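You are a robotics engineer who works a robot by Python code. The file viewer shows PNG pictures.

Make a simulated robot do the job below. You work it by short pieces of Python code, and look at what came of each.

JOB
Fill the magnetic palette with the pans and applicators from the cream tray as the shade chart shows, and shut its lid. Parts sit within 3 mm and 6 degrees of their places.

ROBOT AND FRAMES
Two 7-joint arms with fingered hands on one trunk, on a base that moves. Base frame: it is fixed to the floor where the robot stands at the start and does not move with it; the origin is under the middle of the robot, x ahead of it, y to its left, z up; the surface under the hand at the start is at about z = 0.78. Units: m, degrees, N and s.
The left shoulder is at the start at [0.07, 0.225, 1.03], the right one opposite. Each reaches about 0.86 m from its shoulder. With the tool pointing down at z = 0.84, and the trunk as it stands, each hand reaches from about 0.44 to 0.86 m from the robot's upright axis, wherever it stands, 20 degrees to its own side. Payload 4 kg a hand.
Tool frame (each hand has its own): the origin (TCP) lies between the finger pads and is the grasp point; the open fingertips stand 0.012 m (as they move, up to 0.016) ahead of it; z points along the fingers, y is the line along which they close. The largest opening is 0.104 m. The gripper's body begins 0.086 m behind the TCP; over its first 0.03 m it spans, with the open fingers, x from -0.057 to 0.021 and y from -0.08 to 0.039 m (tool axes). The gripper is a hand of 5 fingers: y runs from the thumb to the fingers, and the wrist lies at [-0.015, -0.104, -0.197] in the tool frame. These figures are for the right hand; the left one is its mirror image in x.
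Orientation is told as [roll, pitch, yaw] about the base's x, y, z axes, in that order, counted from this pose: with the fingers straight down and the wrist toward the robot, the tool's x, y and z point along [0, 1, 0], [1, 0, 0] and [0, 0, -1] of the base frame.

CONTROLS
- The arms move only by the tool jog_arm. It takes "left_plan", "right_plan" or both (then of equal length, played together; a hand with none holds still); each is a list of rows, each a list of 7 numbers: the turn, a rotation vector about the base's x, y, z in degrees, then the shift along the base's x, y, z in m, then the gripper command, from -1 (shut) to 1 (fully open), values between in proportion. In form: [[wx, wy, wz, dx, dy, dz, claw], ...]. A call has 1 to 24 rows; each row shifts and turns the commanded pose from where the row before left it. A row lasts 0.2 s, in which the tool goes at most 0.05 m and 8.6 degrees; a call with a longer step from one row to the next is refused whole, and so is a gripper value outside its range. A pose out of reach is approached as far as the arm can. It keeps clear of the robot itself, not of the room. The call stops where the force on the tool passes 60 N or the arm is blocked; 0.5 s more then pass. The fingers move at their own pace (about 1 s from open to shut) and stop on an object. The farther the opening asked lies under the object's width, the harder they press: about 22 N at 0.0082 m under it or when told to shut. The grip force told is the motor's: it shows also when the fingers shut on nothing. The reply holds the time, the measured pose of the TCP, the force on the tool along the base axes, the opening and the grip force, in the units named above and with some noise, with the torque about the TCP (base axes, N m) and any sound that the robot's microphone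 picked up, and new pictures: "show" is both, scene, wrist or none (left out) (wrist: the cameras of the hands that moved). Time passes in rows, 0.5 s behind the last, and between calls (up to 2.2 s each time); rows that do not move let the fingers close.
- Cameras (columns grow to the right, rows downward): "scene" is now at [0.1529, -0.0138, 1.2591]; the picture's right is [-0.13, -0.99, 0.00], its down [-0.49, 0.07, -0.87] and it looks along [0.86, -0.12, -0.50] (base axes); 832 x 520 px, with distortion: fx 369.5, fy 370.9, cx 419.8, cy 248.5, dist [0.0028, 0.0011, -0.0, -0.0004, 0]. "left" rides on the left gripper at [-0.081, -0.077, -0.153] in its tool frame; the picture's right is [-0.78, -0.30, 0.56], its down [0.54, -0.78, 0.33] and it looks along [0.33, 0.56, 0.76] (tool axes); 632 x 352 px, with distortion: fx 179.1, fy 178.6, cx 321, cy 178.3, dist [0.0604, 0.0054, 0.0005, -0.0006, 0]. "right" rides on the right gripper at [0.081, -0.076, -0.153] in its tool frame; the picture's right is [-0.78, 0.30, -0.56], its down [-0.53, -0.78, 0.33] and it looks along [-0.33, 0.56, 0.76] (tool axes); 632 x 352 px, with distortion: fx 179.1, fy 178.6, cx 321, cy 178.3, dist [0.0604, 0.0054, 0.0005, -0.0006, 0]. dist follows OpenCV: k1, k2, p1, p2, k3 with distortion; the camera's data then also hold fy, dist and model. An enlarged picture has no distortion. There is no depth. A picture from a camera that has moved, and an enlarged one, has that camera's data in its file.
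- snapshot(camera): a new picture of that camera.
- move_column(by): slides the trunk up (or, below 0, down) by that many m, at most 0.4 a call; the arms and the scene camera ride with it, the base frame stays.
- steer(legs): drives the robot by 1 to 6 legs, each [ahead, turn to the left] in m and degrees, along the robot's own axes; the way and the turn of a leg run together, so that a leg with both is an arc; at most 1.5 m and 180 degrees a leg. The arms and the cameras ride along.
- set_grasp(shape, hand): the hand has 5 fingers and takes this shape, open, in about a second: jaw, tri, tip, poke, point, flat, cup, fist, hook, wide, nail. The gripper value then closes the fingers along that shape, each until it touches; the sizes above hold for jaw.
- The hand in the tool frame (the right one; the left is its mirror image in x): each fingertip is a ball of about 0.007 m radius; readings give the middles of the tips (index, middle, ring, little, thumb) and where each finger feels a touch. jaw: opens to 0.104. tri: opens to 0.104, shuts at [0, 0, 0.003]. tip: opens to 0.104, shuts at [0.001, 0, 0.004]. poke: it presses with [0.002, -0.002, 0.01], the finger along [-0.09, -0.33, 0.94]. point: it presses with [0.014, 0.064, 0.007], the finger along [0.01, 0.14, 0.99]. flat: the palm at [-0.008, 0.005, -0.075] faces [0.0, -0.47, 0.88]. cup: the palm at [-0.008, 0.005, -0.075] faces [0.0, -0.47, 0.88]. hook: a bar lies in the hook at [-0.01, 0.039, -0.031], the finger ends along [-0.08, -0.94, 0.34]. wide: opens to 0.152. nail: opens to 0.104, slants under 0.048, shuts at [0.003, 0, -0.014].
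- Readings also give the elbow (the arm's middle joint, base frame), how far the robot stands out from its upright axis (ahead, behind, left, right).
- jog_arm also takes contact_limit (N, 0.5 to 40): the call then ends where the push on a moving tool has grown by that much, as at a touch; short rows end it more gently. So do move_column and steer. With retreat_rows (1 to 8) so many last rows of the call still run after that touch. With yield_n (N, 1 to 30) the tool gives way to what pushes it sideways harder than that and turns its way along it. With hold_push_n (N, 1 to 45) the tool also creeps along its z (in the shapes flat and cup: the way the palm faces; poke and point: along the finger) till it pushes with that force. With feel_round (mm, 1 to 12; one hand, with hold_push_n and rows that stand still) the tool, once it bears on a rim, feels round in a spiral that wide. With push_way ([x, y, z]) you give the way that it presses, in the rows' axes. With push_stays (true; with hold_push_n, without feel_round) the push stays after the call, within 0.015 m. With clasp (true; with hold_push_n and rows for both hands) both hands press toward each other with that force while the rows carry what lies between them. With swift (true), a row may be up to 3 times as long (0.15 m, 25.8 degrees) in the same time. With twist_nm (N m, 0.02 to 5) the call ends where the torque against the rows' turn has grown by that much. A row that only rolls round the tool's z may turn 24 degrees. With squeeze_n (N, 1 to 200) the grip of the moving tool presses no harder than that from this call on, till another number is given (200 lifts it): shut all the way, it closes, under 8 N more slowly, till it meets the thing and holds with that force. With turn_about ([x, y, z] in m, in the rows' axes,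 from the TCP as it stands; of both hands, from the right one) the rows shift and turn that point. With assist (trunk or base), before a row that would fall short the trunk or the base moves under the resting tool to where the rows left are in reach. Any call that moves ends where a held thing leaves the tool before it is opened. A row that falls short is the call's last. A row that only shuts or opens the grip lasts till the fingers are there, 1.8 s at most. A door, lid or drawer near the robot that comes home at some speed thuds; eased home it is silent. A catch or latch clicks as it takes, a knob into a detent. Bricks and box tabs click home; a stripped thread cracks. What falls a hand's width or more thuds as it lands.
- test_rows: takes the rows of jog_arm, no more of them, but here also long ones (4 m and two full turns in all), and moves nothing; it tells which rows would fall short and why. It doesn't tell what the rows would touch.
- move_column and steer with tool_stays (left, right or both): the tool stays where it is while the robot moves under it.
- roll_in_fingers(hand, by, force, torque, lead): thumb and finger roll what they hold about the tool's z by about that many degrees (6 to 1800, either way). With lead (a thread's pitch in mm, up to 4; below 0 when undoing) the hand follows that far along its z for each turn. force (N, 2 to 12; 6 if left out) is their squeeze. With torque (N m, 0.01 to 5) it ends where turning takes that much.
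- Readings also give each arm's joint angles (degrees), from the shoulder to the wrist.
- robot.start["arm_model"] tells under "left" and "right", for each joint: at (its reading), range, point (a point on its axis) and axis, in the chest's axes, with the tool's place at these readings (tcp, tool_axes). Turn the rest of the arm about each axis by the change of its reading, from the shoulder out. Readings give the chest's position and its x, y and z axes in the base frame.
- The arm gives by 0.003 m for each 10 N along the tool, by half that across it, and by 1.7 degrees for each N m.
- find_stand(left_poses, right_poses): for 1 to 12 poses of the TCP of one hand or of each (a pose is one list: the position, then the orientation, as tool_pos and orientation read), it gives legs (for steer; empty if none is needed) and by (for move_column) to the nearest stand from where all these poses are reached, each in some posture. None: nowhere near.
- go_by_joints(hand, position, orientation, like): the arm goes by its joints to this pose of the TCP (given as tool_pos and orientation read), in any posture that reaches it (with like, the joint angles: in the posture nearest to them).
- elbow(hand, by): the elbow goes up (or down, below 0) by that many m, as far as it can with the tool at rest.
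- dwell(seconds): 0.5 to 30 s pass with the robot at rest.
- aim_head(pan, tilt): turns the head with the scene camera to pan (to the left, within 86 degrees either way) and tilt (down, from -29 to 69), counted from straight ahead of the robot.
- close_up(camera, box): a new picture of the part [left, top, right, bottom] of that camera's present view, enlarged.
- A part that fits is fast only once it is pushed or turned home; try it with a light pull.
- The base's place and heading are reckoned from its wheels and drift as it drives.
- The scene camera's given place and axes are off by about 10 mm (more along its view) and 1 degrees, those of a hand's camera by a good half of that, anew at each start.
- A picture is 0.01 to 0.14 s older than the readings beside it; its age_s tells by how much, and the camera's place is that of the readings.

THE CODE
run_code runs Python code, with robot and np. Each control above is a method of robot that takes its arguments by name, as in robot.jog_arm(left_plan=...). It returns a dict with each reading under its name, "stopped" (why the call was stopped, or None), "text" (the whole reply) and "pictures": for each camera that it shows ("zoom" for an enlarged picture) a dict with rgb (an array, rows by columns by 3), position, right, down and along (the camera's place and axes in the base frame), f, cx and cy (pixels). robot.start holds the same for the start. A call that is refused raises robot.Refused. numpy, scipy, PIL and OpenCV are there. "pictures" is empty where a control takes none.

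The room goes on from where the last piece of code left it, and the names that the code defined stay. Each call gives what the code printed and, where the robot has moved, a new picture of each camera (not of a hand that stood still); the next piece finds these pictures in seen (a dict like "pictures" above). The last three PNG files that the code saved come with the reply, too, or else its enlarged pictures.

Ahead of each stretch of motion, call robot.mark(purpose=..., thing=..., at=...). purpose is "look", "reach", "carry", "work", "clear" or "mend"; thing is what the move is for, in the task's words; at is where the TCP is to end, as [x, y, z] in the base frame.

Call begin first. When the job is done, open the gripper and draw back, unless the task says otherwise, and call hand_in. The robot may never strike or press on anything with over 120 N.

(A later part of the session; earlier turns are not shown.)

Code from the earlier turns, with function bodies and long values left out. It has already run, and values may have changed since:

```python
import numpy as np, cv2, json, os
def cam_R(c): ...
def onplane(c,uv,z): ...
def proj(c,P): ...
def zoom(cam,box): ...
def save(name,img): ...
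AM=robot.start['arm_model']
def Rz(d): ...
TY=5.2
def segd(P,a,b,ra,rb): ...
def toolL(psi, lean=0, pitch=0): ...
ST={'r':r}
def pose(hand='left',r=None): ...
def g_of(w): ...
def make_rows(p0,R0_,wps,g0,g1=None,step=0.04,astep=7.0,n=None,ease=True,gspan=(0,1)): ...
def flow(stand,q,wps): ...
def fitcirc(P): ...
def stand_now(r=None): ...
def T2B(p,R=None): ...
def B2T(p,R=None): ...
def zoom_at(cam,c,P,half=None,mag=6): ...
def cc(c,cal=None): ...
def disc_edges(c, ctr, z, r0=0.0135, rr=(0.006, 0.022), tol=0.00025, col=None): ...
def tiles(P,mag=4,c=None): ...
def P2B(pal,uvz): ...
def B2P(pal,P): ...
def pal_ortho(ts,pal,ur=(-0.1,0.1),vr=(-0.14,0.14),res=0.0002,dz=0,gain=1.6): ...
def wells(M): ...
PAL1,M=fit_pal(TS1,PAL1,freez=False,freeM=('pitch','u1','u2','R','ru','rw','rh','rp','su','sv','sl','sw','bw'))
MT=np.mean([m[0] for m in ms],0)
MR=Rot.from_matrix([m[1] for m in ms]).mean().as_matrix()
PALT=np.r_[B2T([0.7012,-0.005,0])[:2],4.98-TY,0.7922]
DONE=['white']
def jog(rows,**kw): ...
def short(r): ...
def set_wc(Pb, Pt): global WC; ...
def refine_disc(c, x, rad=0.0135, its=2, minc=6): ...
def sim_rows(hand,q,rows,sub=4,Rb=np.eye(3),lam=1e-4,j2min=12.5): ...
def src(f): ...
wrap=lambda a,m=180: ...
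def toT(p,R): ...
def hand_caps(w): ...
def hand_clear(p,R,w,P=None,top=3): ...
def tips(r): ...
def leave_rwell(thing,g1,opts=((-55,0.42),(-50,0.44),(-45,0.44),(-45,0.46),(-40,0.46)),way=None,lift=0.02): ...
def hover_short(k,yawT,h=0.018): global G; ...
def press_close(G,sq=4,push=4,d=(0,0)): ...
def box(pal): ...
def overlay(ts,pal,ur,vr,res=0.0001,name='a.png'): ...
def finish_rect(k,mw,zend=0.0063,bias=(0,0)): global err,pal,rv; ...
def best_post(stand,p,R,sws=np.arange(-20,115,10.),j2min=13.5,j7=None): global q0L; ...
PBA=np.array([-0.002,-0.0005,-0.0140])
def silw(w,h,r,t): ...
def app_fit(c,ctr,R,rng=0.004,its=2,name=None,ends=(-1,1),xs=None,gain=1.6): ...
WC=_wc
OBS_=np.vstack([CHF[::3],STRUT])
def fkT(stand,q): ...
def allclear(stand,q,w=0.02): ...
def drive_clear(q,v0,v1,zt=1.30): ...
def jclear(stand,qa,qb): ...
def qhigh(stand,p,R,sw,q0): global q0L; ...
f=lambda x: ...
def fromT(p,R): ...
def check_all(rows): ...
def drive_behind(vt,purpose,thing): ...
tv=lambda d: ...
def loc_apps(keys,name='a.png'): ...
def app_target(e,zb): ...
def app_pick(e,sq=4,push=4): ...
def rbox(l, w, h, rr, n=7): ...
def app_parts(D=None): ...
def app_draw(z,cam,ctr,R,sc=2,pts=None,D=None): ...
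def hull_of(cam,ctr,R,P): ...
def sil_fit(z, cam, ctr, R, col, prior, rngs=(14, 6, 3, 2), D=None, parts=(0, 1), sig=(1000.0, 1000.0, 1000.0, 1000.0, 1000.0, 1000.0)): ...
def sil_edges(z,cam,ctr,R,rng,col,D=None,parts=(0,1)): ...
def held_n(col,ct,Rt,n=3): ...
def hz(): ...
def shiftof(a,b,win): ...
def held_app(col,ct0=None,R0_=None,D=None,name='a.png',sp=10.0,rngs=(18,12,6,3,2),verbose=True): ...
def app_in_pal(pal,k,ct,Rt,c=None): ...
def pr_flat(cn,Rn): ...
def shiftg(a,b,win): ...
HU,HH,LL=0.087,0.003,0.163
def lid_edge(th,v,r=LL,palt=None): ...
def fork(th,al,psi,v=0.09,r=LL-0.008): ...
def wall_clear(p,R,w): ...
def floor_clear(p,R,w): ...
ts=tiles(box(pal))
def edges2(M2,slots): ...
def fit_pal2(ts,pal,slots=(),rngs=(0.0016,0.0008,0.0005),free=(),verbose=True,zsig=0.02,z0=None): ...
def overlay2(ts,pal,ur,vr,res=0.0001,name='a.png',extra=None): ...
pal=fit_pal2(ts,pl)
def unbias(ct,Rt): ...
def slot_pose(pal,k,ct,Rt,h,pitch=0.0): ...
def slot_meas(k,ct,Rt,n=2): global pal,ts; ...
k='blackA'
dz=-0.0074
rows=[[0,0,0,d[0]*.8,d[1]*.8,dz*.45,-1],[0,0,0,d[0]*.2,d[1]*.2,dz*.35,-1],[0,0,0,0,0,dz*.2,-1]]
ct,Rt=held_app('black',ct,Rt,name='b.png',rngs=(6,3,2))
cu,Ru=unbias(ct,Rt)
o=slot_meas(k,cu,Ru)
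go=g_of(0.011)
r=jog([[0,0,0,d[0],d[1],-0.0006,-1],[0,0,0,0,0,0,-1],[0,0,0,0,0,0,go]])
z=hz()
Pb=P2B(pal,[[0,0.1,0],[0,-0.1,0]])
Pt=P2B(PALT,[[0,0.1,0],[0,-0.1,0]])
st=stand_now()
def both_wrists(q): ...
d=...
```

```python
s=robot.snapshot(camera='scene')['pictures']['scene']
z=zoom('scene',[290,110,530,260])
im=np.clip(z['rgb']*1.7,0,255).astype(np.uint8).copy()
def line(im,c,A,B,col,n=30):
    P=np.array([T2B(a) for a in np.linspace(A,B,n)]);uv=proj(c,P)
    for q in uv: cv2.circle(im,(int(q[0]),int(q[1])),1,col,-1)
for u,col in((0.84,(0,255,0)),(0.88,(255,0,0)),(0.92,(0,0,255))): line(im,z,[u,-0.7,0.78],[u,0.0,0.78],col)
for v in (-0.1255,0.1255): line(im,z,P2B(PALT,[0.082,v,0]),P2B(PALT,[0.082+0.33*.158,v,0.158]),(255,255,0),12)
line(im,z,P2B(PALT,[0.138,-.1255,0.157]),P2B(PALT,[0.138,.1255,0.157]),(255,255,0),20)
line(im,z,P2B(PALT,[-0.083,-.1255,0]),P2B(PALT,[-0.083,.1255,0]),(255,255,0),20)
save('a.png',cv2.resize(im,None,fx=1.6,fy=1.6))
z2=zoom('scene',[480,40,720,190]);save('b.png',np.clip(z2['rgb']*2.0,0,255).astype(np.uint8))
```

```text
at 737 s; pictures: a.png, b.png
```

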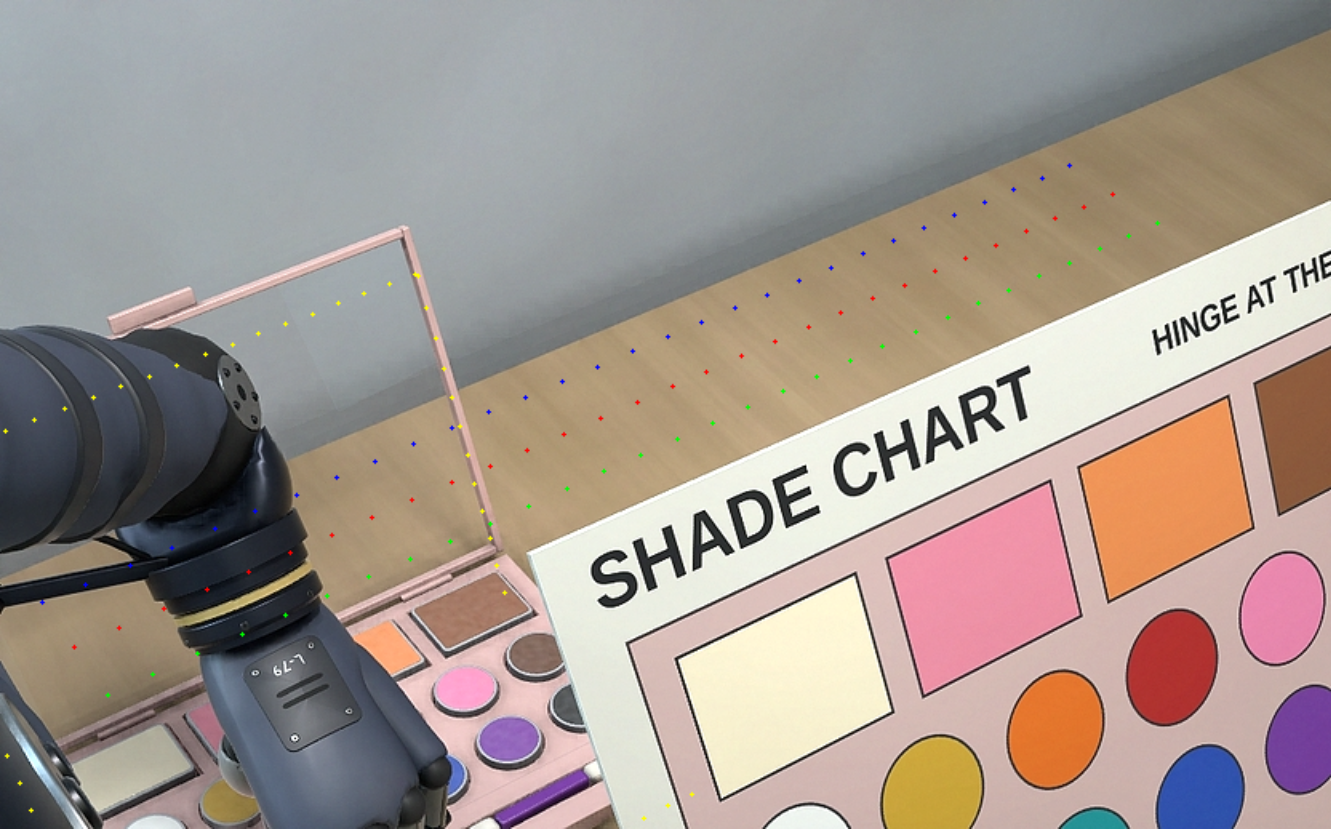

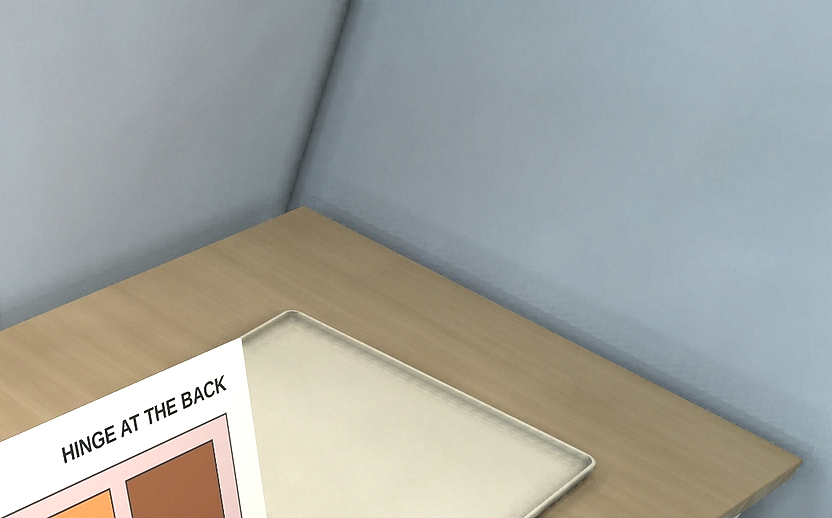

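```python
p,R=pose();pt,Rt_=toT(p,R)
UP=fromT([0.645,-0.005,0.875],toolL(-160,0,0))
gl=g_of(0.026)
rows=make_rows(p,R,[(p+[0,0,0.025],R),UP],go,gl,step=0.03,gspan=(0.3,1))
m,q=check_all(rows);assert m[0]>0.04 and m[2]>0.04
robot.mark(purpose='clear',thing='black applicator',at=UP[0].tolist())
r=jog(rows);short(r);tips(r)
def allbox(pal):
    U,V=np.meshgrid(np.linspace(-0.095,0.1,14),np.linspace(-0.135,0.135,19));P=P2B(pal,np.stack([U,V,0*U],-1).reshape(-1,3));p,R=pose()
    Q=(P-(p+R@MT))@(R@MR);ok=(Q[:,2]>0.03)&(np.abs(Q[:,0]/Q[:,2])<1.55)&(np.abs(Q[:,1]/Q[:,2])<0.93);return P[ok]
ts=tiles(allbox(pal),mag=5);print(len(ts))
pal=fit_pal2(ts,pal,rngs=(0.0025,0.0012,0.0006))
save('a.png',pal_ortho(ts,pal,(-0.095,0.11),(-0.135,0.135),res=0.0002))
z=zoom_at('left',cc(robot.snapshot(camera='left')['pictures']['left']),P2B(pal,[[*wells(M)[k],0]]),mag=6);save('b.png',np.clip(z['rgb']*1.5,0,255).astype(np.uint8))
```

```text
rows 5 arm/hand-chart/lid/height [129.  56.  65.  21.] sw 138 [-14.  89. -39.  61. -21.  66.  47.]
  t 738.4 stop: None p [0.6449, 0.1042, 0.8756] [-0.2, 0.4, -149.9] F [0.8, -0.2, -0.3] w 0.0259 q [-13.5, 89.6, -38.8, 61.6, -21.2, 65.9, 47.3] 
  tips [-0.0019, 0.0196, -0.0139] [-0.003, -0.0214, -0.0147] ff 0.1 touch None
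6
pal2 [0.7089 0.0564 9.5437 0.7947] {np.str_('round'): 127, np.str_('rect'): 63} mad 0.052 {}
at 738 s; pictures: scene, left, a.png, b.png
```

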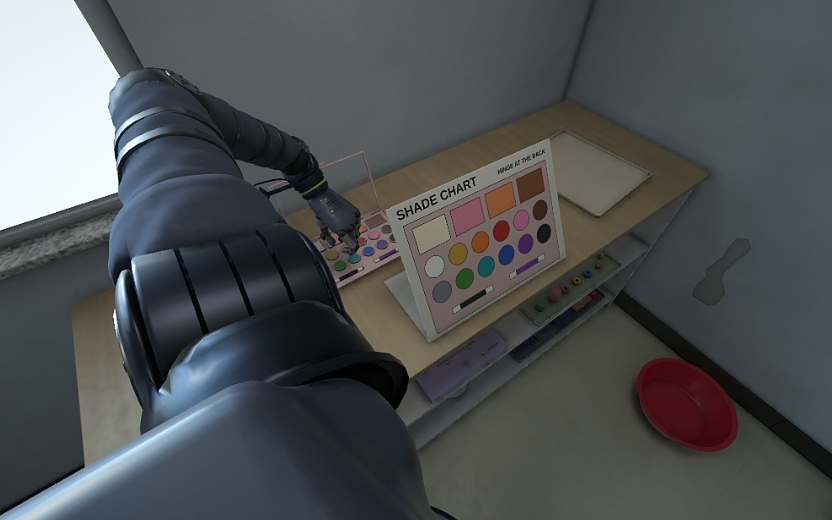

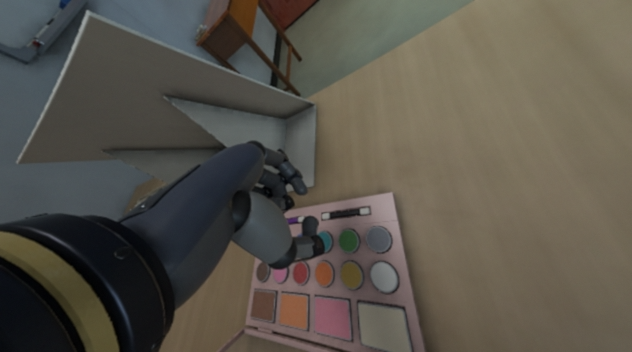

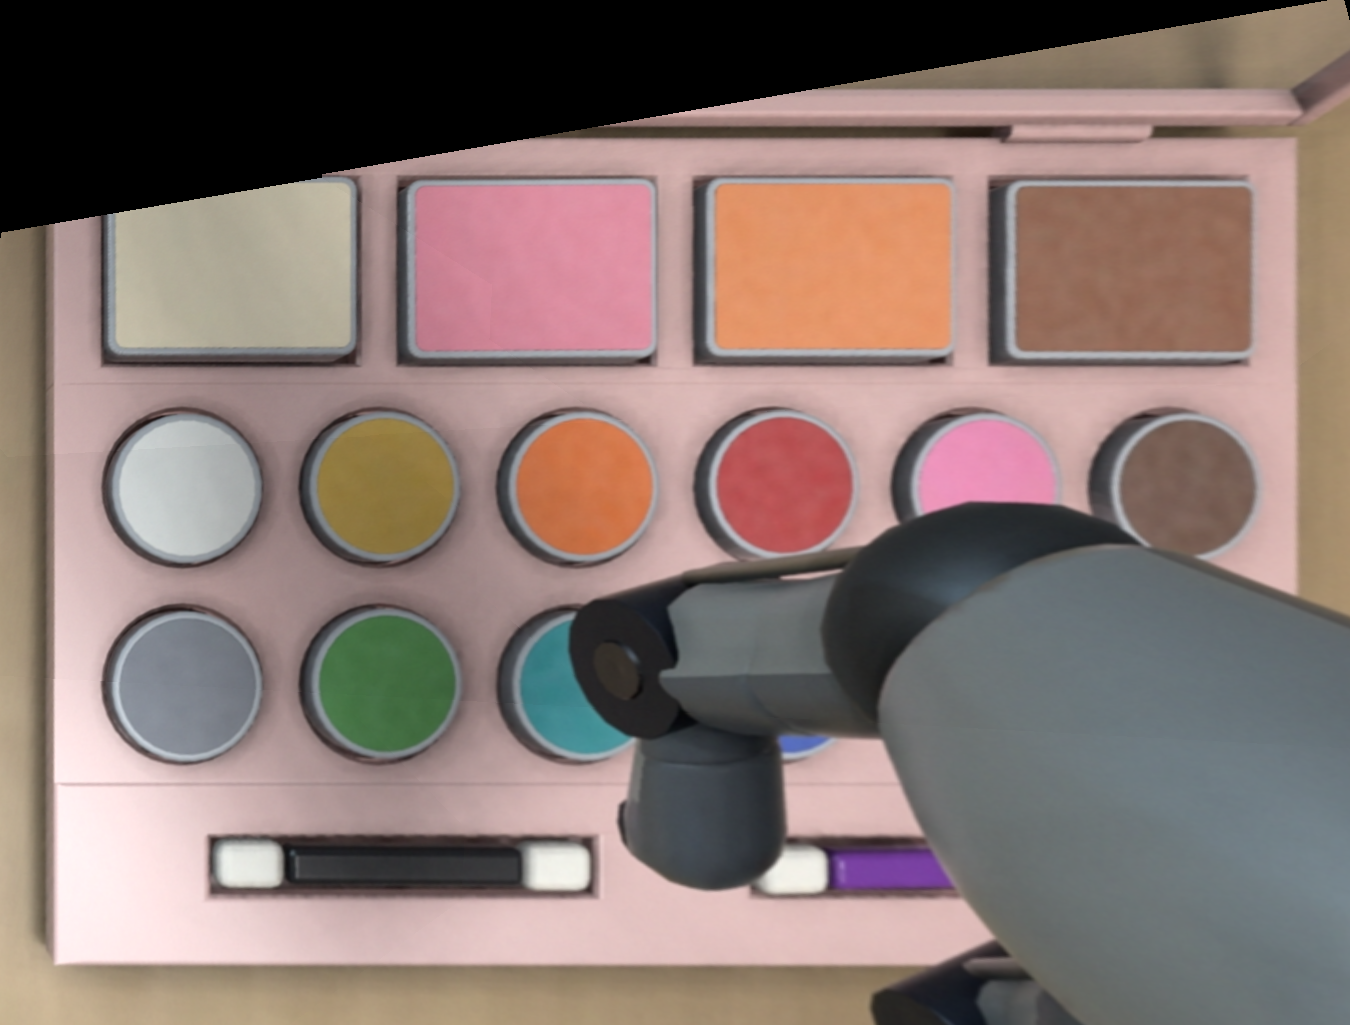

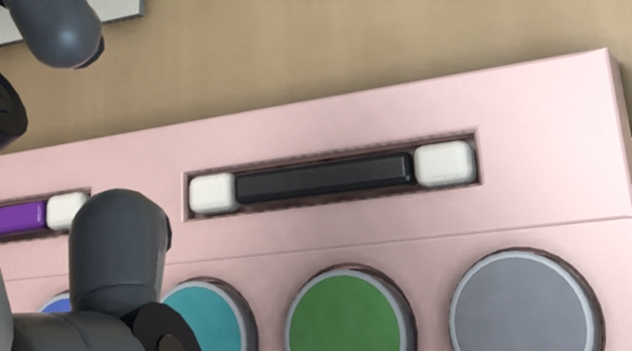

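```python
z=zoom('scene',[300,130,590,345]);save('a.png',cv2.resize(np.clip(z['rgb']*1.5,0,255).astype(np.uint8),None,fx=1.5,fy=1.5))
```

```text
at 738 s; pictures: a.png
```

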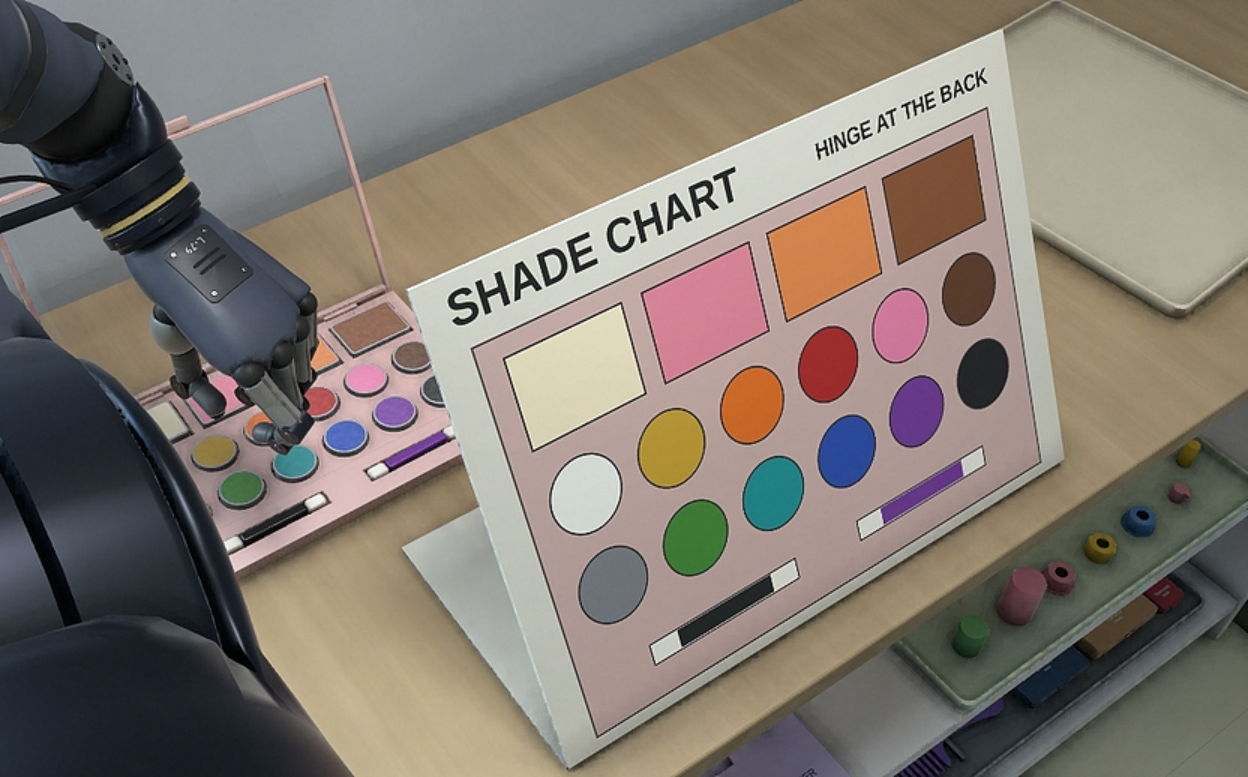

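```python
def seat2(k,pal,H=0.0028):
    c=robot.snapshot(camera='left')['pictures']['left'];w=P2B(pal,[*wells(M)[k],H]);zm=zoom_at('left',cc(c),w,mag=6)
    e=disc_edges(cc(zm),w,w[2],tol=0.0005);o=refine_disc(cc(zm),np.r_[e['c'] if e else w[:2],w[2],0,0],rad=0.0136,its=3)
    if o is None: print(k,'no fit');return
    flat=fitcirc(onplane(cc(zm),o[1],w[2]));off=B2P(pal,np.r_[flat[0],w[2]])[:2]-wells(M)[k];tilt=np.degrees(o[0][3:]);h=o[0][2]-pal[3]
    print('%-7s offset mm'%k,(off*1e3).round(2),'tilt',tilt.round(1),'height mm %.1f'%(h*1e3))
for k_ in ['white','gold','orange','red','brown','grey','green']:
    try: seat2(k_,pal)
    except Exception as ex: print(k_,ex)
st=stand_now();q=np.array(ST['r']['left_joint angles'])
def lid_clear_path(Q,w=0.026):
    o=[]
    for x in Q:
        p_,R_=fkT(st,x);o.append([*allclear(st,x,w),wall_clear(p_,R_,w)])
    return np.min(o,0)
for psi in (-25,-35):
  for al in (20,28):
    for sw in (70,85):
        p_,R_=fork(108,al,psi);p_=p_+[-0.01,0,0.05]
        d,ok,Q=best_post(st,p_,R_,sws=np.arange(-20,sw+1,15.),j7=90)
        if sw not in Q: continue
        Qs=np.linspace(q,Q[sw],25);P=np.array([fkT(st,x)[0] for x in Qs])
        print(psi,al,sw,Q[sw].round(),f(lid_clear_path(Qs)),P[[6,12,18]].round(2).tolist())
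```

```text
white   offset mm [-0.41 -0.1 ] tilt [0.1 0.8] height mm -1.7
gold    offset mm [0.01 0.21] tilt [-0.1  0.2] height mm 0.2
orange  offset mm [-0.03  0.35] tilt [-0.1  0.2] height mm 0.0
red     offset mm [0.33 0.25] tilt [-0.2  0.3] height mm -0.1
brown   offset mm [-0.24 -0.51] tilt [-0.1  0.2] height mm 0.3
grey    offset mm [ 0.54 -0.  ] tilt [ 6.  -2.9] height mm 9.9
green   offset mm [ 0.48 -0.23] tilt [-0.1  0.2] height mm 0.1
-25 20 70 [-48.  44.  57.  92.  23. -44.  48.] [86. 25. 33. 81. 16.] [[0.61, -0.15, 0.87], [0.67, -0.2, 0.91], [0.77, -0.13, 0.95]]
-25 20 85 [-61.  50.  55.  92.  21. -39.  63.] [100.  32.  25.  76.  16.] [[0.61, -0.13, 0.86], [0.66, -0.17, 0.89], [0.75, -0.11, 0.93]]
-25 28 70 [-48.  40.  54.  94.   9. -37.  57.] [81. 20. 35. 74. 21.] [[0.6, -0.14, 0.86], [0.64, -0.2, 0.9], [0.74, -0.14, 0.94]]
-25 28 85 [-59.  47.  52.  94.   4. -36.  76.] [96. 21. 27. 65. 21.] [[0.6, -0.11, 0.85], [0.64, -0.16, 0.87], [0.73, -0.11, 0.91]]
-35 20 70 [-49.  43.  59.  89.  38. -36.  28.] [96. 33. 33. 85. 10.] [[0.61, -0.16, 0.88], [0.68, -0.2, 0.92], [0.78, -0.13, 0.96]]
-35 20 85 [-62.  48.  57.  89.  35. -29.  44.] [110.  31.  26.  80.  10.] [[0.61, -0.13, 0.86], [0.66, -0.17, 0.9], [0.76, -0.11, 0.93]]
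-35 28 70 [-49.  39.  57.  91.  27. -27.  36.] [92. 23. 34. 80. 18.] [[0.6, -0.15, 0.87], [0.65, -0.2, 0.91], [0.75, -0.14, 0.95]]
-35 28 85 [-60.  45.  54.  91.  15. -23.  61.] [107.  20.  30.  71.  18.] [[0.6, -0.12, 0.85], [0.63, -0.16, 0.88], [0.73, -0.11, 0.92]]
at 738 s; pictures: 1993_zoom.png, 1995_zoom.png, 1997_zoom.png
```

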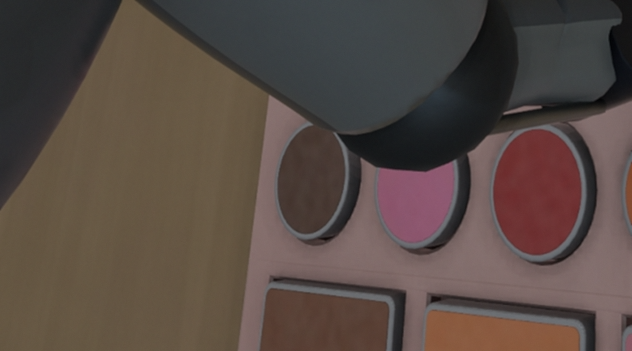

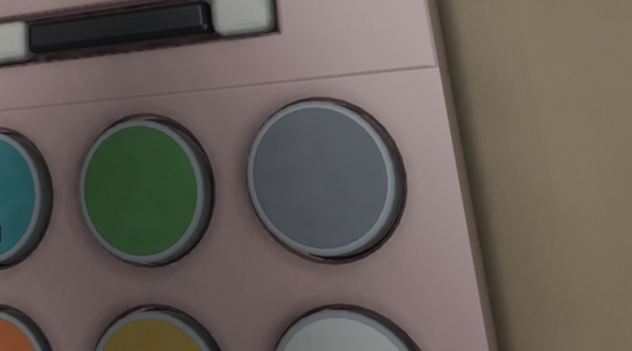

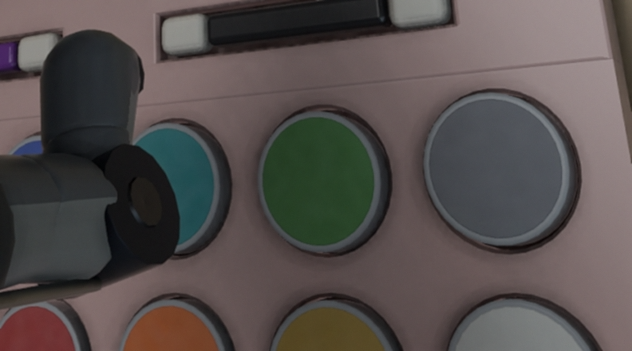

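```python
def fork2(th,al,psi=-180,v=0.09,r=LL-0.008):
    R=toolL(psi,0,al);return lid_edge(th,v,r)-R@PBA,R
for psi in (-180,-168):
  for a0 in (25,35):
    print('psi',psi,'a0',a0)
    p_,R_=fork2(108,a0,psi)
    wps=[(np.array([0.70,0.01,0.965]),toolL((psi-160)/2,0,a0*0.6)),(np.array([0.785,0.025,0.995]),R_),(p_+[-0.008,0,0.04],R_)]
    Q,c_,s_,e_,n_=flow(st,q,wps);print('  up',f(lid_clear_path(Q)),'sw %.0f err %.0f n%d'%(s_,e_*1e3,n_),Q[-1].round());q2=Q[-1]
    for th,al in ((108,a0),(70,a0),(35,38),(8,42)):
        p_,R_=fork2(th,al,psi);Q,c_,s_,e_,n_=flow(st,q2,[(p_,R_)]);q2=Q[-1]
        print('  ',th,p_.round(3),f(lid_clear_path(Q)),'floor %.0f sw %.0f err %.0f'%(floor_clear(p_,R_,0.026)*1e3,s_,e_*1e3),q2.round())
```

```text
psi -180 a0 25
  up [183.  93.  29. 117.  -1.] sw 149 err 1 n8 [-63. 100.   4.  34. -28.  76.  25.]
   108 [0.838 0.024 0.93 ] [243. 218.  10. 164. -20.] floor 146 sw 139 err 54 [-63.  96.  14.  33. -41.  70.  29.]
   70 [0.737 0.024 0.928] [202. 140.  13. 148.  -4.] floor 144 sw 92 err 0 [-50.  72.  40.  69. -87.  83.  56.]
   35 [0.666 0.024 0.873] [ 85.  81.  69.  93. 113.] floor 80 sw 97 err 0 [ -56.   66.   34.   94. -107.   68.   81.]
   8 [0.64  0.025 0.806] [ 53.  55. 120.  26. 194.] floor 10 sw 105 err 0 [ -45.   67.   11.   93. -117.   57.   92.]
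psi -180 a0 35
  up [178.  89.  25. 113.  16.] sw 152 err 0 n9 [-26. 103. -34.  52. -33.  58.  33.]
   108 [0.84  0.024 0.931] [234. 217.   2. 151.   8.] floor 140 sw 143 err 0 [-56.  96.   3.  44. -42.  60.  34.]
   70 [0.739 0.024 0.929] [175. 136.  -2. 149.  27.] floor 138 sw 160 err 0 [-23. 111. -46.  80. -31.  37.  43.]
   35 [0.666 0.024 0.873] [ 85.  81.  74.  93. 124.] floor 80 sw 168 err 0 [-42. 115. -34.  94. -39.  17.  59.]
   8 [0.64  0.025 0.806] [ 53.  55. 120.  26. 194.] floor 10 sw 157 err 0 [-65. 104.  -6.  93. -94.  20. 108.]
psi -168 a0 25
  up [183.  95.  29. 117.  -4.] sw 152 err 1 n8 [-66. 100.   4.  32. -23.  75.  35.]
   108 [0.838 0.025 0.93 ] [241. 225.   4. 158.  -1.] floor 146 sw 155 err 17 [-66.  99.   0.  38. -20.  67.  34.]
   70 [0.737 0.025 0.928] [208. 145.   7. 148.  23.] floor 144 sw 161 err 0 [-28. 108. -42.  69. -17.  50.  41.]
   35 [0.666 0.026 0.873] [ 84.  80.  69.  93. 110.] floor 80 sw 173 err 0 [-48. 118. -32.  93. -24.  16.  59.]
   8 [0.64  0.027 0.806] [ 49.  49. 120.  28. 194.] floor 10 sw 149 err 2 [-64.  99.  -1.  91. -94.  27. 115.]
psi -168 a0 35
  up [179.  90.  24. 116.  17.] sw 154 err 0 n8 [-34. 104. -30.  50. -29.  58.  43.]
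   108 [0.84  0.025 0.931] [230. 224.   2. 151.   9.] floor 140 sw 153 err 0 [-65. 100.   2.  42. -30.  59.  41.]
   70 [0.739 0.026 0.929] [176. 141.  -2. 149.  28.] floor 138 sw 161 err 0 [-25. 111. -44.  78. -29.  37.  53.]
   35 [0.666 0.026 0.873] [ 84.  80.  74.  93. 124.] floor 80 sw 169 err 0 [-44. 115. -32.  93. -36.  18.  69.]
   8 [0.64  0.027 0.806] [ 48.  49. 120.  28. 194.] floor 10 sw 149 err 2 [-64.  99.  -0.  91. -94.  27. 115.]
at 738 s; pictures: none, as the robot has not moved
```

```python
LT=0.006;LL=0.166;HU,HH=0.085,0.003
def lid_axes(th,palt=None):
    palt=PALT if palt is None else palt;t=np.radians(th);Rp=Rz(palt[2])
    return P2B(palt,[HU,0,HH]),Rp@np.array([-np.cos(t),0,np.sin(t)]),Rp@np.array([np.sin(t),0,np.cos(t)]),Rp@np.array([0,1.,0])
def balls(w): return np.array([-.002,w/2+0.007,-.0142]),np.array([-.002,-w/2-0.008,-.015])   # index, thumb
def lid_cloud(th):
    o,er,en,ev=lid_axes(th);Rr,V,N=np.meshgrid(np.linspace(0,LL,56),np.linspace(-.1255,.1255,84),[-LT/2,LT/2]);P=o+Rr.reshape(-1,1)*er+V.reshape(-1,1)*ev+N.reshape(-1,1)*en
    Rr,V=np.meshgrid(np.linspace(LL,LL+0.01,4),np.linspace(-.021,.021,12));return np.r_[P,o+Rr.reshape(-1,1)*er+V.reshape(-1,1)*ev]
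def thumb_pose(th,al,w,rt,psi=-172,v=0.085,gap=0.0):
    o,er,en,ev=lid_axes(th);R=toolL(psi,0,al);return o+rt*er+v*ev+(LT/2+0.007+gap)*en-R@balls(w)[1],R
def report(th,p_,R_,w):
    o,er,en,ev=lid_axes(th);I,T_=[p_+R_@b-o for b in balls(w)];P=lid_cloud(th)
    d={k_:segd(P,p_+R_@a,p_+R_@b,r_,r_) for k_,(a,b,r_) in hand_caps(w).items()};o_=sorted(d.items(),key=lambda x:x[1])[:4]
    return 'th %3d idx in %.0f gap %.0f | thumb in %.0f gap %.0f | wall %.0f floor %.0f chart %.0f | '%(th,(LL-I@er)*1e3,(-I@en-LT/2-0.007)*1e3,(LL-T_@er)*1e3,(T_@en-LT/2-0.007)*1e3,wall_clear(p_,R_,w)*1e3,floor_clear(p_,R_,w)*1e3,hand_clear(p_,R_,w,OBS_)[0]*1e3)+' '.join('%s %.0f'%(k_,x*1e3) for k_,x in o_)
PATH=[(108,36,0.034,0.007),(95,35,0.028,0.008),(80,35,0.022,0.009),(60,35,0.018,0.010),(40,37,0.018,0.016),(25,40,0.018,0.022),(12,42,0.018,0.027)]
q2=None
p_,R_=thumb_pose(108,36,0.034,LL-0.007,gap=0.004)
o,er,en,ev=lid_axes(108)
PRE=(p_+er*0.055-en*0.005,R_);print(PRE[0].round(3),report(108,*PRE,0.034))
wps=[(np.array([0.705,0.01,0.955]),toolL(-167,0,20)),(PRE[0]+[-0.045,0,0.008],R_),PRE]
Q,c_,s_,e_,n_=flow(st,q,wps);print('  up',f(lid_clear_path(Q,0.034)),'sw %.0f err %.0f n%d'%(s_,e_*1e3,n_),Q[-1].round());q2=Q[-1]
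for th,al,w,ins in PATH:
    p_,R_=thumb_pose(th,al,w,LL-ins);Q,c_,s_,e_,n_=flow(st,q2,[(p_,R_)]);q2=Q[-1]
    print(report(th,p_,R_,w),'| arm %.0f sw %.0f err %.0f'%(c_*1e3,s_,e_*1e3),q2.round())
```

```text
[0.846 0.017 0.969] th 108 idx in -8 gap 9 | thumb in -48 gap -1 | wall 2 floor 176 chart 229 | idx0 11 idx1 24 mid 32 ring 36
  up [180.  94.  14. 114.   2.] sw 148 err 0 n8 [-43. 101. -15.  45. -36.  61.  41.]
th 108 idx in 47 gap 8 | thumb in 7 gap -0 | wall 18 floor 124 chart 224 | th0 -0 idx0 8 th1 9 th2 14 | arm 209 sw 152 err 0 [-64. 100.   1.  46. -33.  55.  41.]
th  95 idx in 36 gap 12 | thumb in 8 gap -0 | wall 51 floor 136 chart 191 | th0 -0 th1 11 idx0 12 th2 17 | arm 177 sw 150 err 0 [-31. 102. -30.  60. -37.  50.  47.]
th  80 idx in 25 gap 13 | thumb in 9 gap -0 | wall 91 floor 138 chart 154 | th0 -0 idx0 13 th1 14 little 17 | arm 143 sw 157 err 0 [-26. 108. -40.  73. -33.  42.  50.]
th  60 idx in 14 gap 13 | thumb in 10 gap 0 | wall 142 floor 124 chart 115 | th0 -0 idx0 13 little 14 ring 15 | arm 109 sw 161 err 0 [-28. 112. -41.  85. -34.  32.  56.]
th  40 idx in 10 gap 12 | thumb in 16 gap -0 | wall 183 floor 86 chart 80 | th0 -0 little 10 ring 11 mid 11 | arm 73 sw 165 err 0 [-41. 114. -33.  91. -39.  21.  66.]
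th  25 idx in 9 gap 10 | thumb in 22 gap 0 | wall 202 floor 50 chart 57 | th0 -0 mid 6 ring 6 little 7 | arm 52 sw 173 err 0 [-58. 117. -23.  92. -42.  12.  74.]
th  12 idx in 8 gap 7 | thumb in 27 gap -0 | wall 210 floor 17 chart 47 | th0 -0 mid 2 ring 3 little 4 | arm 43 sw 159 err 1 [-65. 107.  -7.  91. -85.  19. 109.]
at 738 s; pictures: none, as the robot has not moved
```

```python
W0=0.040
SIDE=thumb_pose(108,36,W0,LL-0.009,v=0.158,gap=0.005);print(SIDE[0].round(3),report(108,*SIDE,W0))
p,R=pose()
w1=(np.array([0.72,0.075,0.915]),toolL(-168,0,22));w2=(SIDE[0]+[-0.035,0.003,0.002],SIDE[1])
rows=make_rows(p,R,[fromT(*w1),fromT(*w2),fromT(*SIDE)],gl,g_of(W0),step=0.032,gspan=(0,0.6))
r=ST['r'];Qs=sim_rows('left',r['left_joint angles'],rows,Rb=Rz(r['robot x, y, heading'][2]),sub=3)
print(f(lid_clear_path(Qs,W0)),Qs[-1].round(),len(rows))
for x in Qs: print(f(hand_clear(*fkT(st,x),W0,lid_cloud(108))[0]),end=' ')
t_=robot.test_rows(left_plan=rows)['text'];print(t_[:400])
```

```text
[0.832 0.09  0.911] th 108 idx in 54 gap 6 | thumb in 9 gap 5 | wall 14 floor 117 chart 249 | ring 19 little 19 mid 20 idx0 22
[185. 104.  21. 104.  15.] [-25.  99. -47.  55. -23.  48.  31.] 9
103.0 97.0 87.0 73.0 59.0 42.0 30.0 27.0 20.0 every row is in reach
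left fingertips at the last pose, as now bent (base frame): [[0.79, 0.225, 0.911], [0.793, 0.215, 0.953], [0.796, 0.198, 0.961], [0.797, 0.187, 0.966], [0.822, 0.235, 0.936]]
at 738 s; pictures: scene
```

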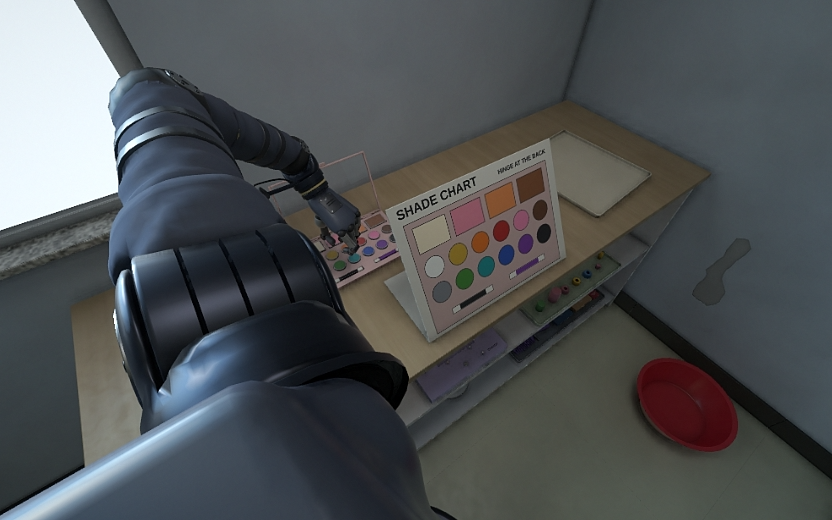

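```python
s=robot.snapshot(camera='scene')['pictures']['scene']
def ray_u(c,px,u):
    Rc=cam_R(c);d=Rc@np.array([(px[0]-c['cx'])/c['f'],(px[1]-c['cy'])/c['f'],1]);o=B2T(np.array(c['position']));d=Rz(-TY+WC[2])@d
    return o+d*(u-o[0])/d[0]
for px in [(0,232),(0,272),(110,205),(110,240),(190,172),(185,200),(140,70),(95,0)]:
    print(px,ray_u(s,px,0.88).round(3),ray_u(s,px,0.95).round(3))
z=zoom('scene',[0,120,400,370]);im=np.clip(z['rgb']*1.4,0,255).astype(np.uint8).copy()
for v in np.arange(0,0.6,0.1): line(im,z,[0.93,v,0.78],[0.93,v,1.2],(255,0,0),22)
save('a.png',cv2.resize(im,None,fx=1.5,fy=1.5))
```

```text
(0, 232) [0.88  0.487 1.049] [0.95  0.517 1.008]
(0, 272) [0.88  0.537 0.975] [0.95  0.571 0.928]
(110, 205) [0.88  0.332 1.031] [0.95  0.348 0.989]
(110, 240) [0.88  0.372 0.958] [0.95  0.391 0.909]
(190, 172) [0.88  0.182 1.043] [0.95  0.184 1.002]
(185, 200) [0.88  0.217 0.986] [0.95  0.222 0.94 ]
(140, 70) [0.88  0.172 1.244] [0.95  0.173 1.221]
(95, 0) [0.88  0.18  1.344] [0.95  0.182 1.33 ]
at 738 s; pictures: a.png
```

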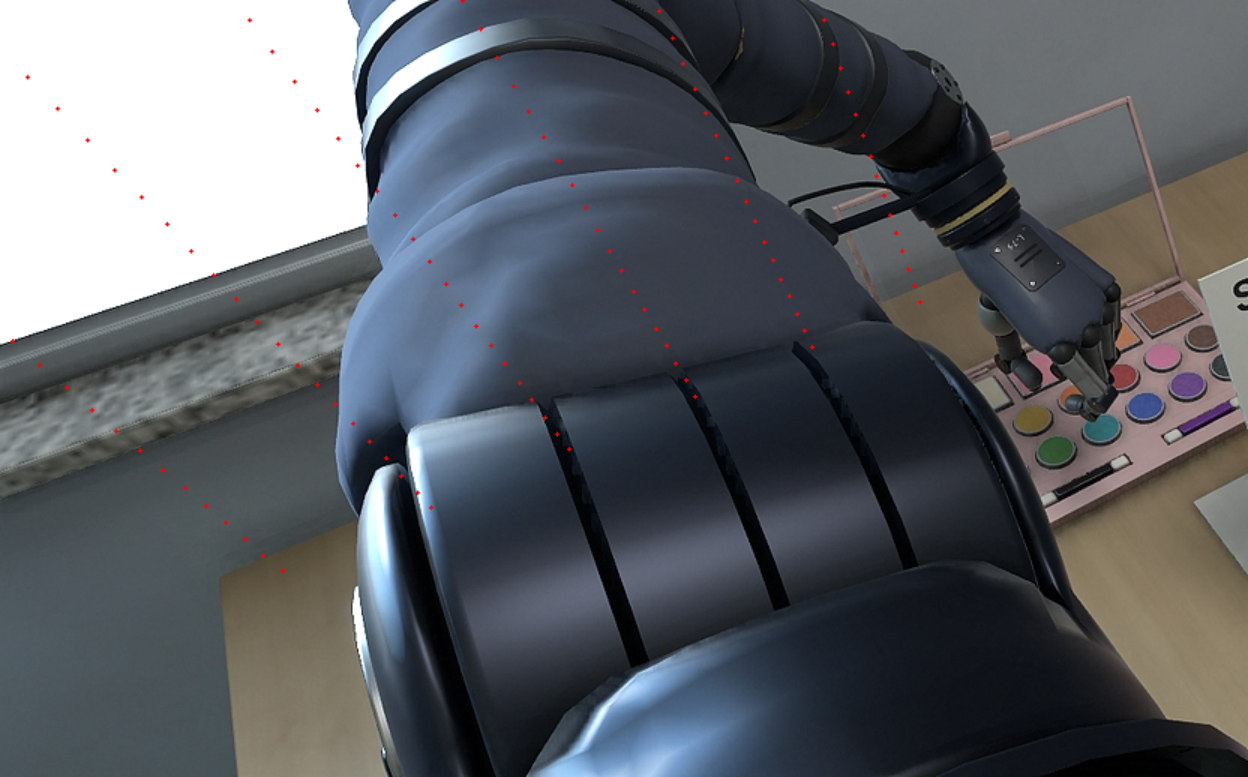

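```python
p,R=pose()
w1=(np.array([0.715,0.055,0.908]),toolL(-168,0,22));w2=(SIDE[0]+[-0.035,-0.004,0.0],SIDE[1])
rows=make_rows(p,R,[fromT(*w1),fromT(*w2)],gl,g_of(W0),step=0.032,gspan=(0,0.7))
Qs=sim_rows('left',ST['r']['left_joint angles'],rows,Rb=Rz(ST['r']['robot x, y, heading'][2]),sub=3);print(f(lid_clear_path(Qs,W0)),len(rows))
robot.mark(purpose='reach',thing='lid of the palette',at=fromT(*thumb_pose(108,36,W0,LL-0.009,v=0.10,gap=0.005))[0].tolist())
r=jog(rows);short(r);tips(r)
c=robot.snapshot(camera='left')['pictures']['left']
z=zoom('left',[200,110,580,322]);im=cv2.resize(np.clip(z['rgb']*1.6,0,255).astype(np.uint8),None,fx=2,fy=2)
def lid_draw(im,cam,th,sc):
    o,er,en,ev=lid_axes(th)
    for n_,col in((-LT/2,(0,255,0)),(LT/2,(255,0,0))):
        P=[o+LL*er+v*ev+n_*en for v in np.linspace(-.1255,.1255,26)]+[o+x*er+v*ev+n_*en for v in(-.1255,.1255) for x in np.linspace(0,LL,18)]
        for q_ in proj(cam,np.array([T2B(x) for x in P])): cv2.circle(im,(int((q_[0]+.5)*sc),int((q_[1]+.5)*sc)),1,col,-1)
lid_draw(im,cc(z),108,2);save('a.png',im)
```

```text
[182. 100.  24. 102.  50.] 8
  t 740.4 stop: None p [0.78, 0.2203, 0.911] [0.1, 35.6, -162.4] F [0.0, 0.3, 0.1] w 0.0407 q [-20.3, 104.8, -55.1, 66.9, -20.4, 40.5, 32.7] 
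  tips [-0.0016, 0.0269, -0.014] [-0.0008, -0.0277, -0.0147] ff 0.1 touch None
at 740 s; pictures: scene, left, a.png
```

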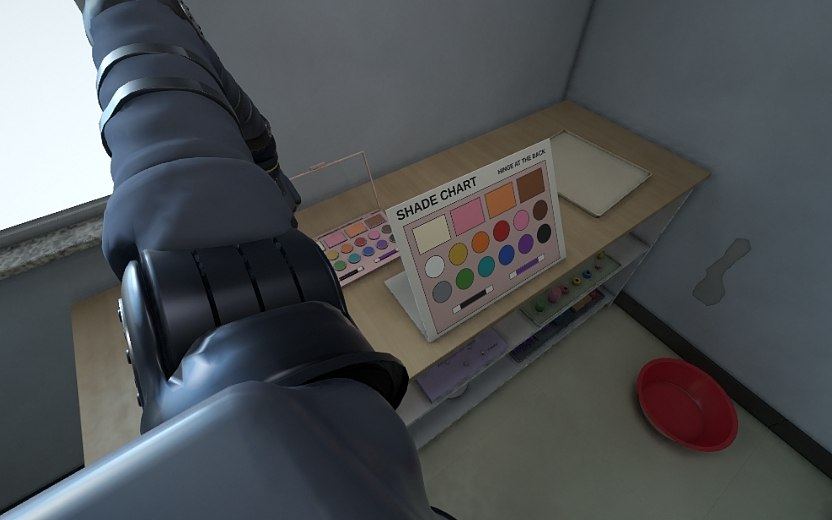

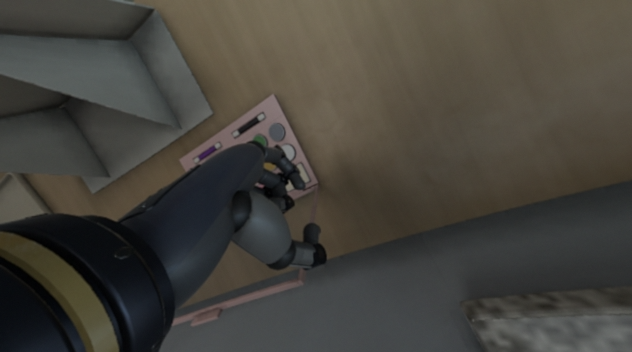

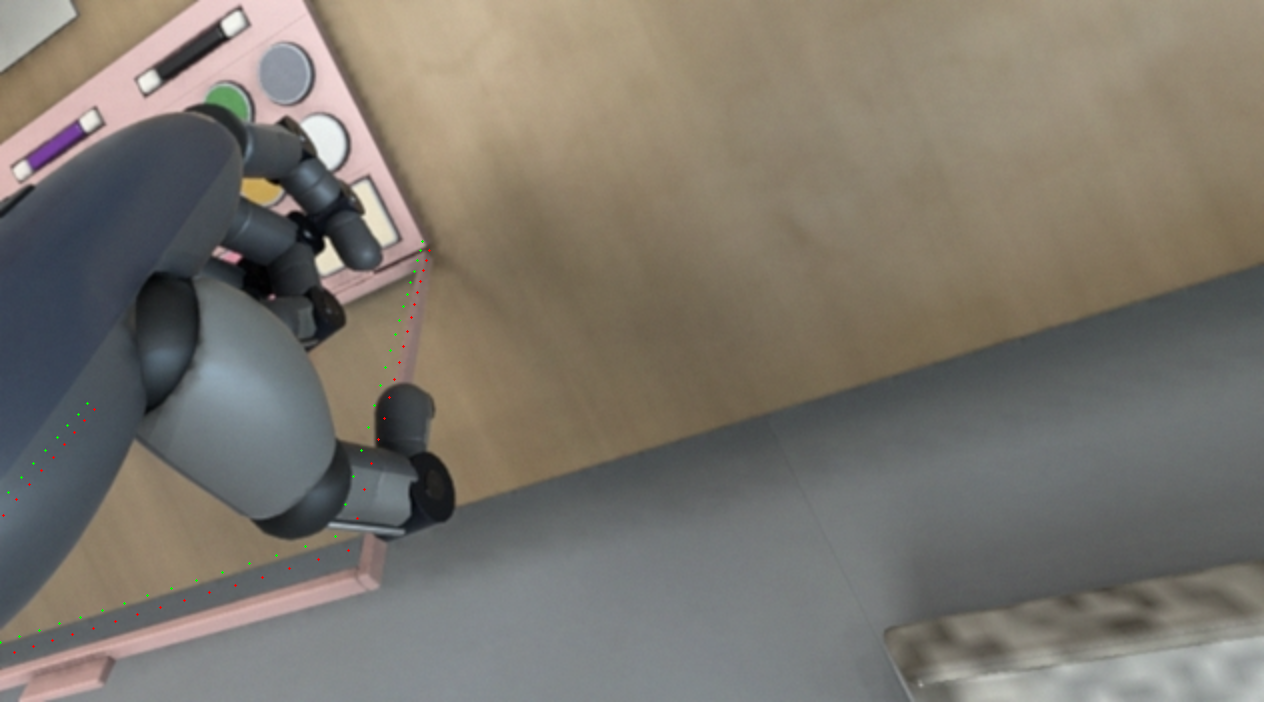

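```python
def ray(c,px):
    d=cam_R(c)@np.array([(px[0]-c['cx'])/c['f'],(px[1]-c['cy'])/c['f'],1]);return np.array(c['position']),d
def hit_pal(c,px,ax,val,pl=None):
    pl=pal if pl is None else pl;o,d=ray(c,px);o=B2P(pl,o);d=d@Rz(pl[2]);return o+d*(val-o[ax])/d[ax]
ts=tiles(allbox(pal),mag=6);pal=fit_pal2(ts,pal,rngs=(0.003,0.0012,0.0006),zsig=0.001,z0=0.793)
zc=cc(z);h=lambda x,y:((x-.5)/2,(y-.5)/2)
print('table edge',hit_pal(zc,h(770,410),2,-0.0124).round(4),hit_pal(zc,h(460,507),2,-0.0124).round(4))
for u in (0.17,0.19,0.21): print('sill',hit_pal(zc,h(886,632),0,u).round(3))
za=zoom('left',[240,250,345,309]);zb=zoom('left',[270,165,375,224]);zt=zoom('left',[160,285,265,344])
save('a.png',np.vstack([cv2.resize(np.clip(x['rgb']*1.8,0,255).astype(np.uint8),None,fx=2,fy=2) for x in (za,zb)]))
save('b.png',cv2.resize(np.clip(zt['rgb']*1.8,0,255).astype(np.uint8),None,fx=2,fy=2))
```

```text
pal2 [0.7096 0.0579 9.4996 0.7953] {np.str_('round'): 44, np.str_('rect'): 16} mad 0.050 {}
table edge [ 0.223   0.2378 -0.0124] [ 0.2241  0.0681 -0.0124]
sill [0.17  0.235 0.175]
sill [0.19  0.236 0.154]
sill [0.21  0.237 0.132]
at 740 s; pictures: a.png, b.png
```

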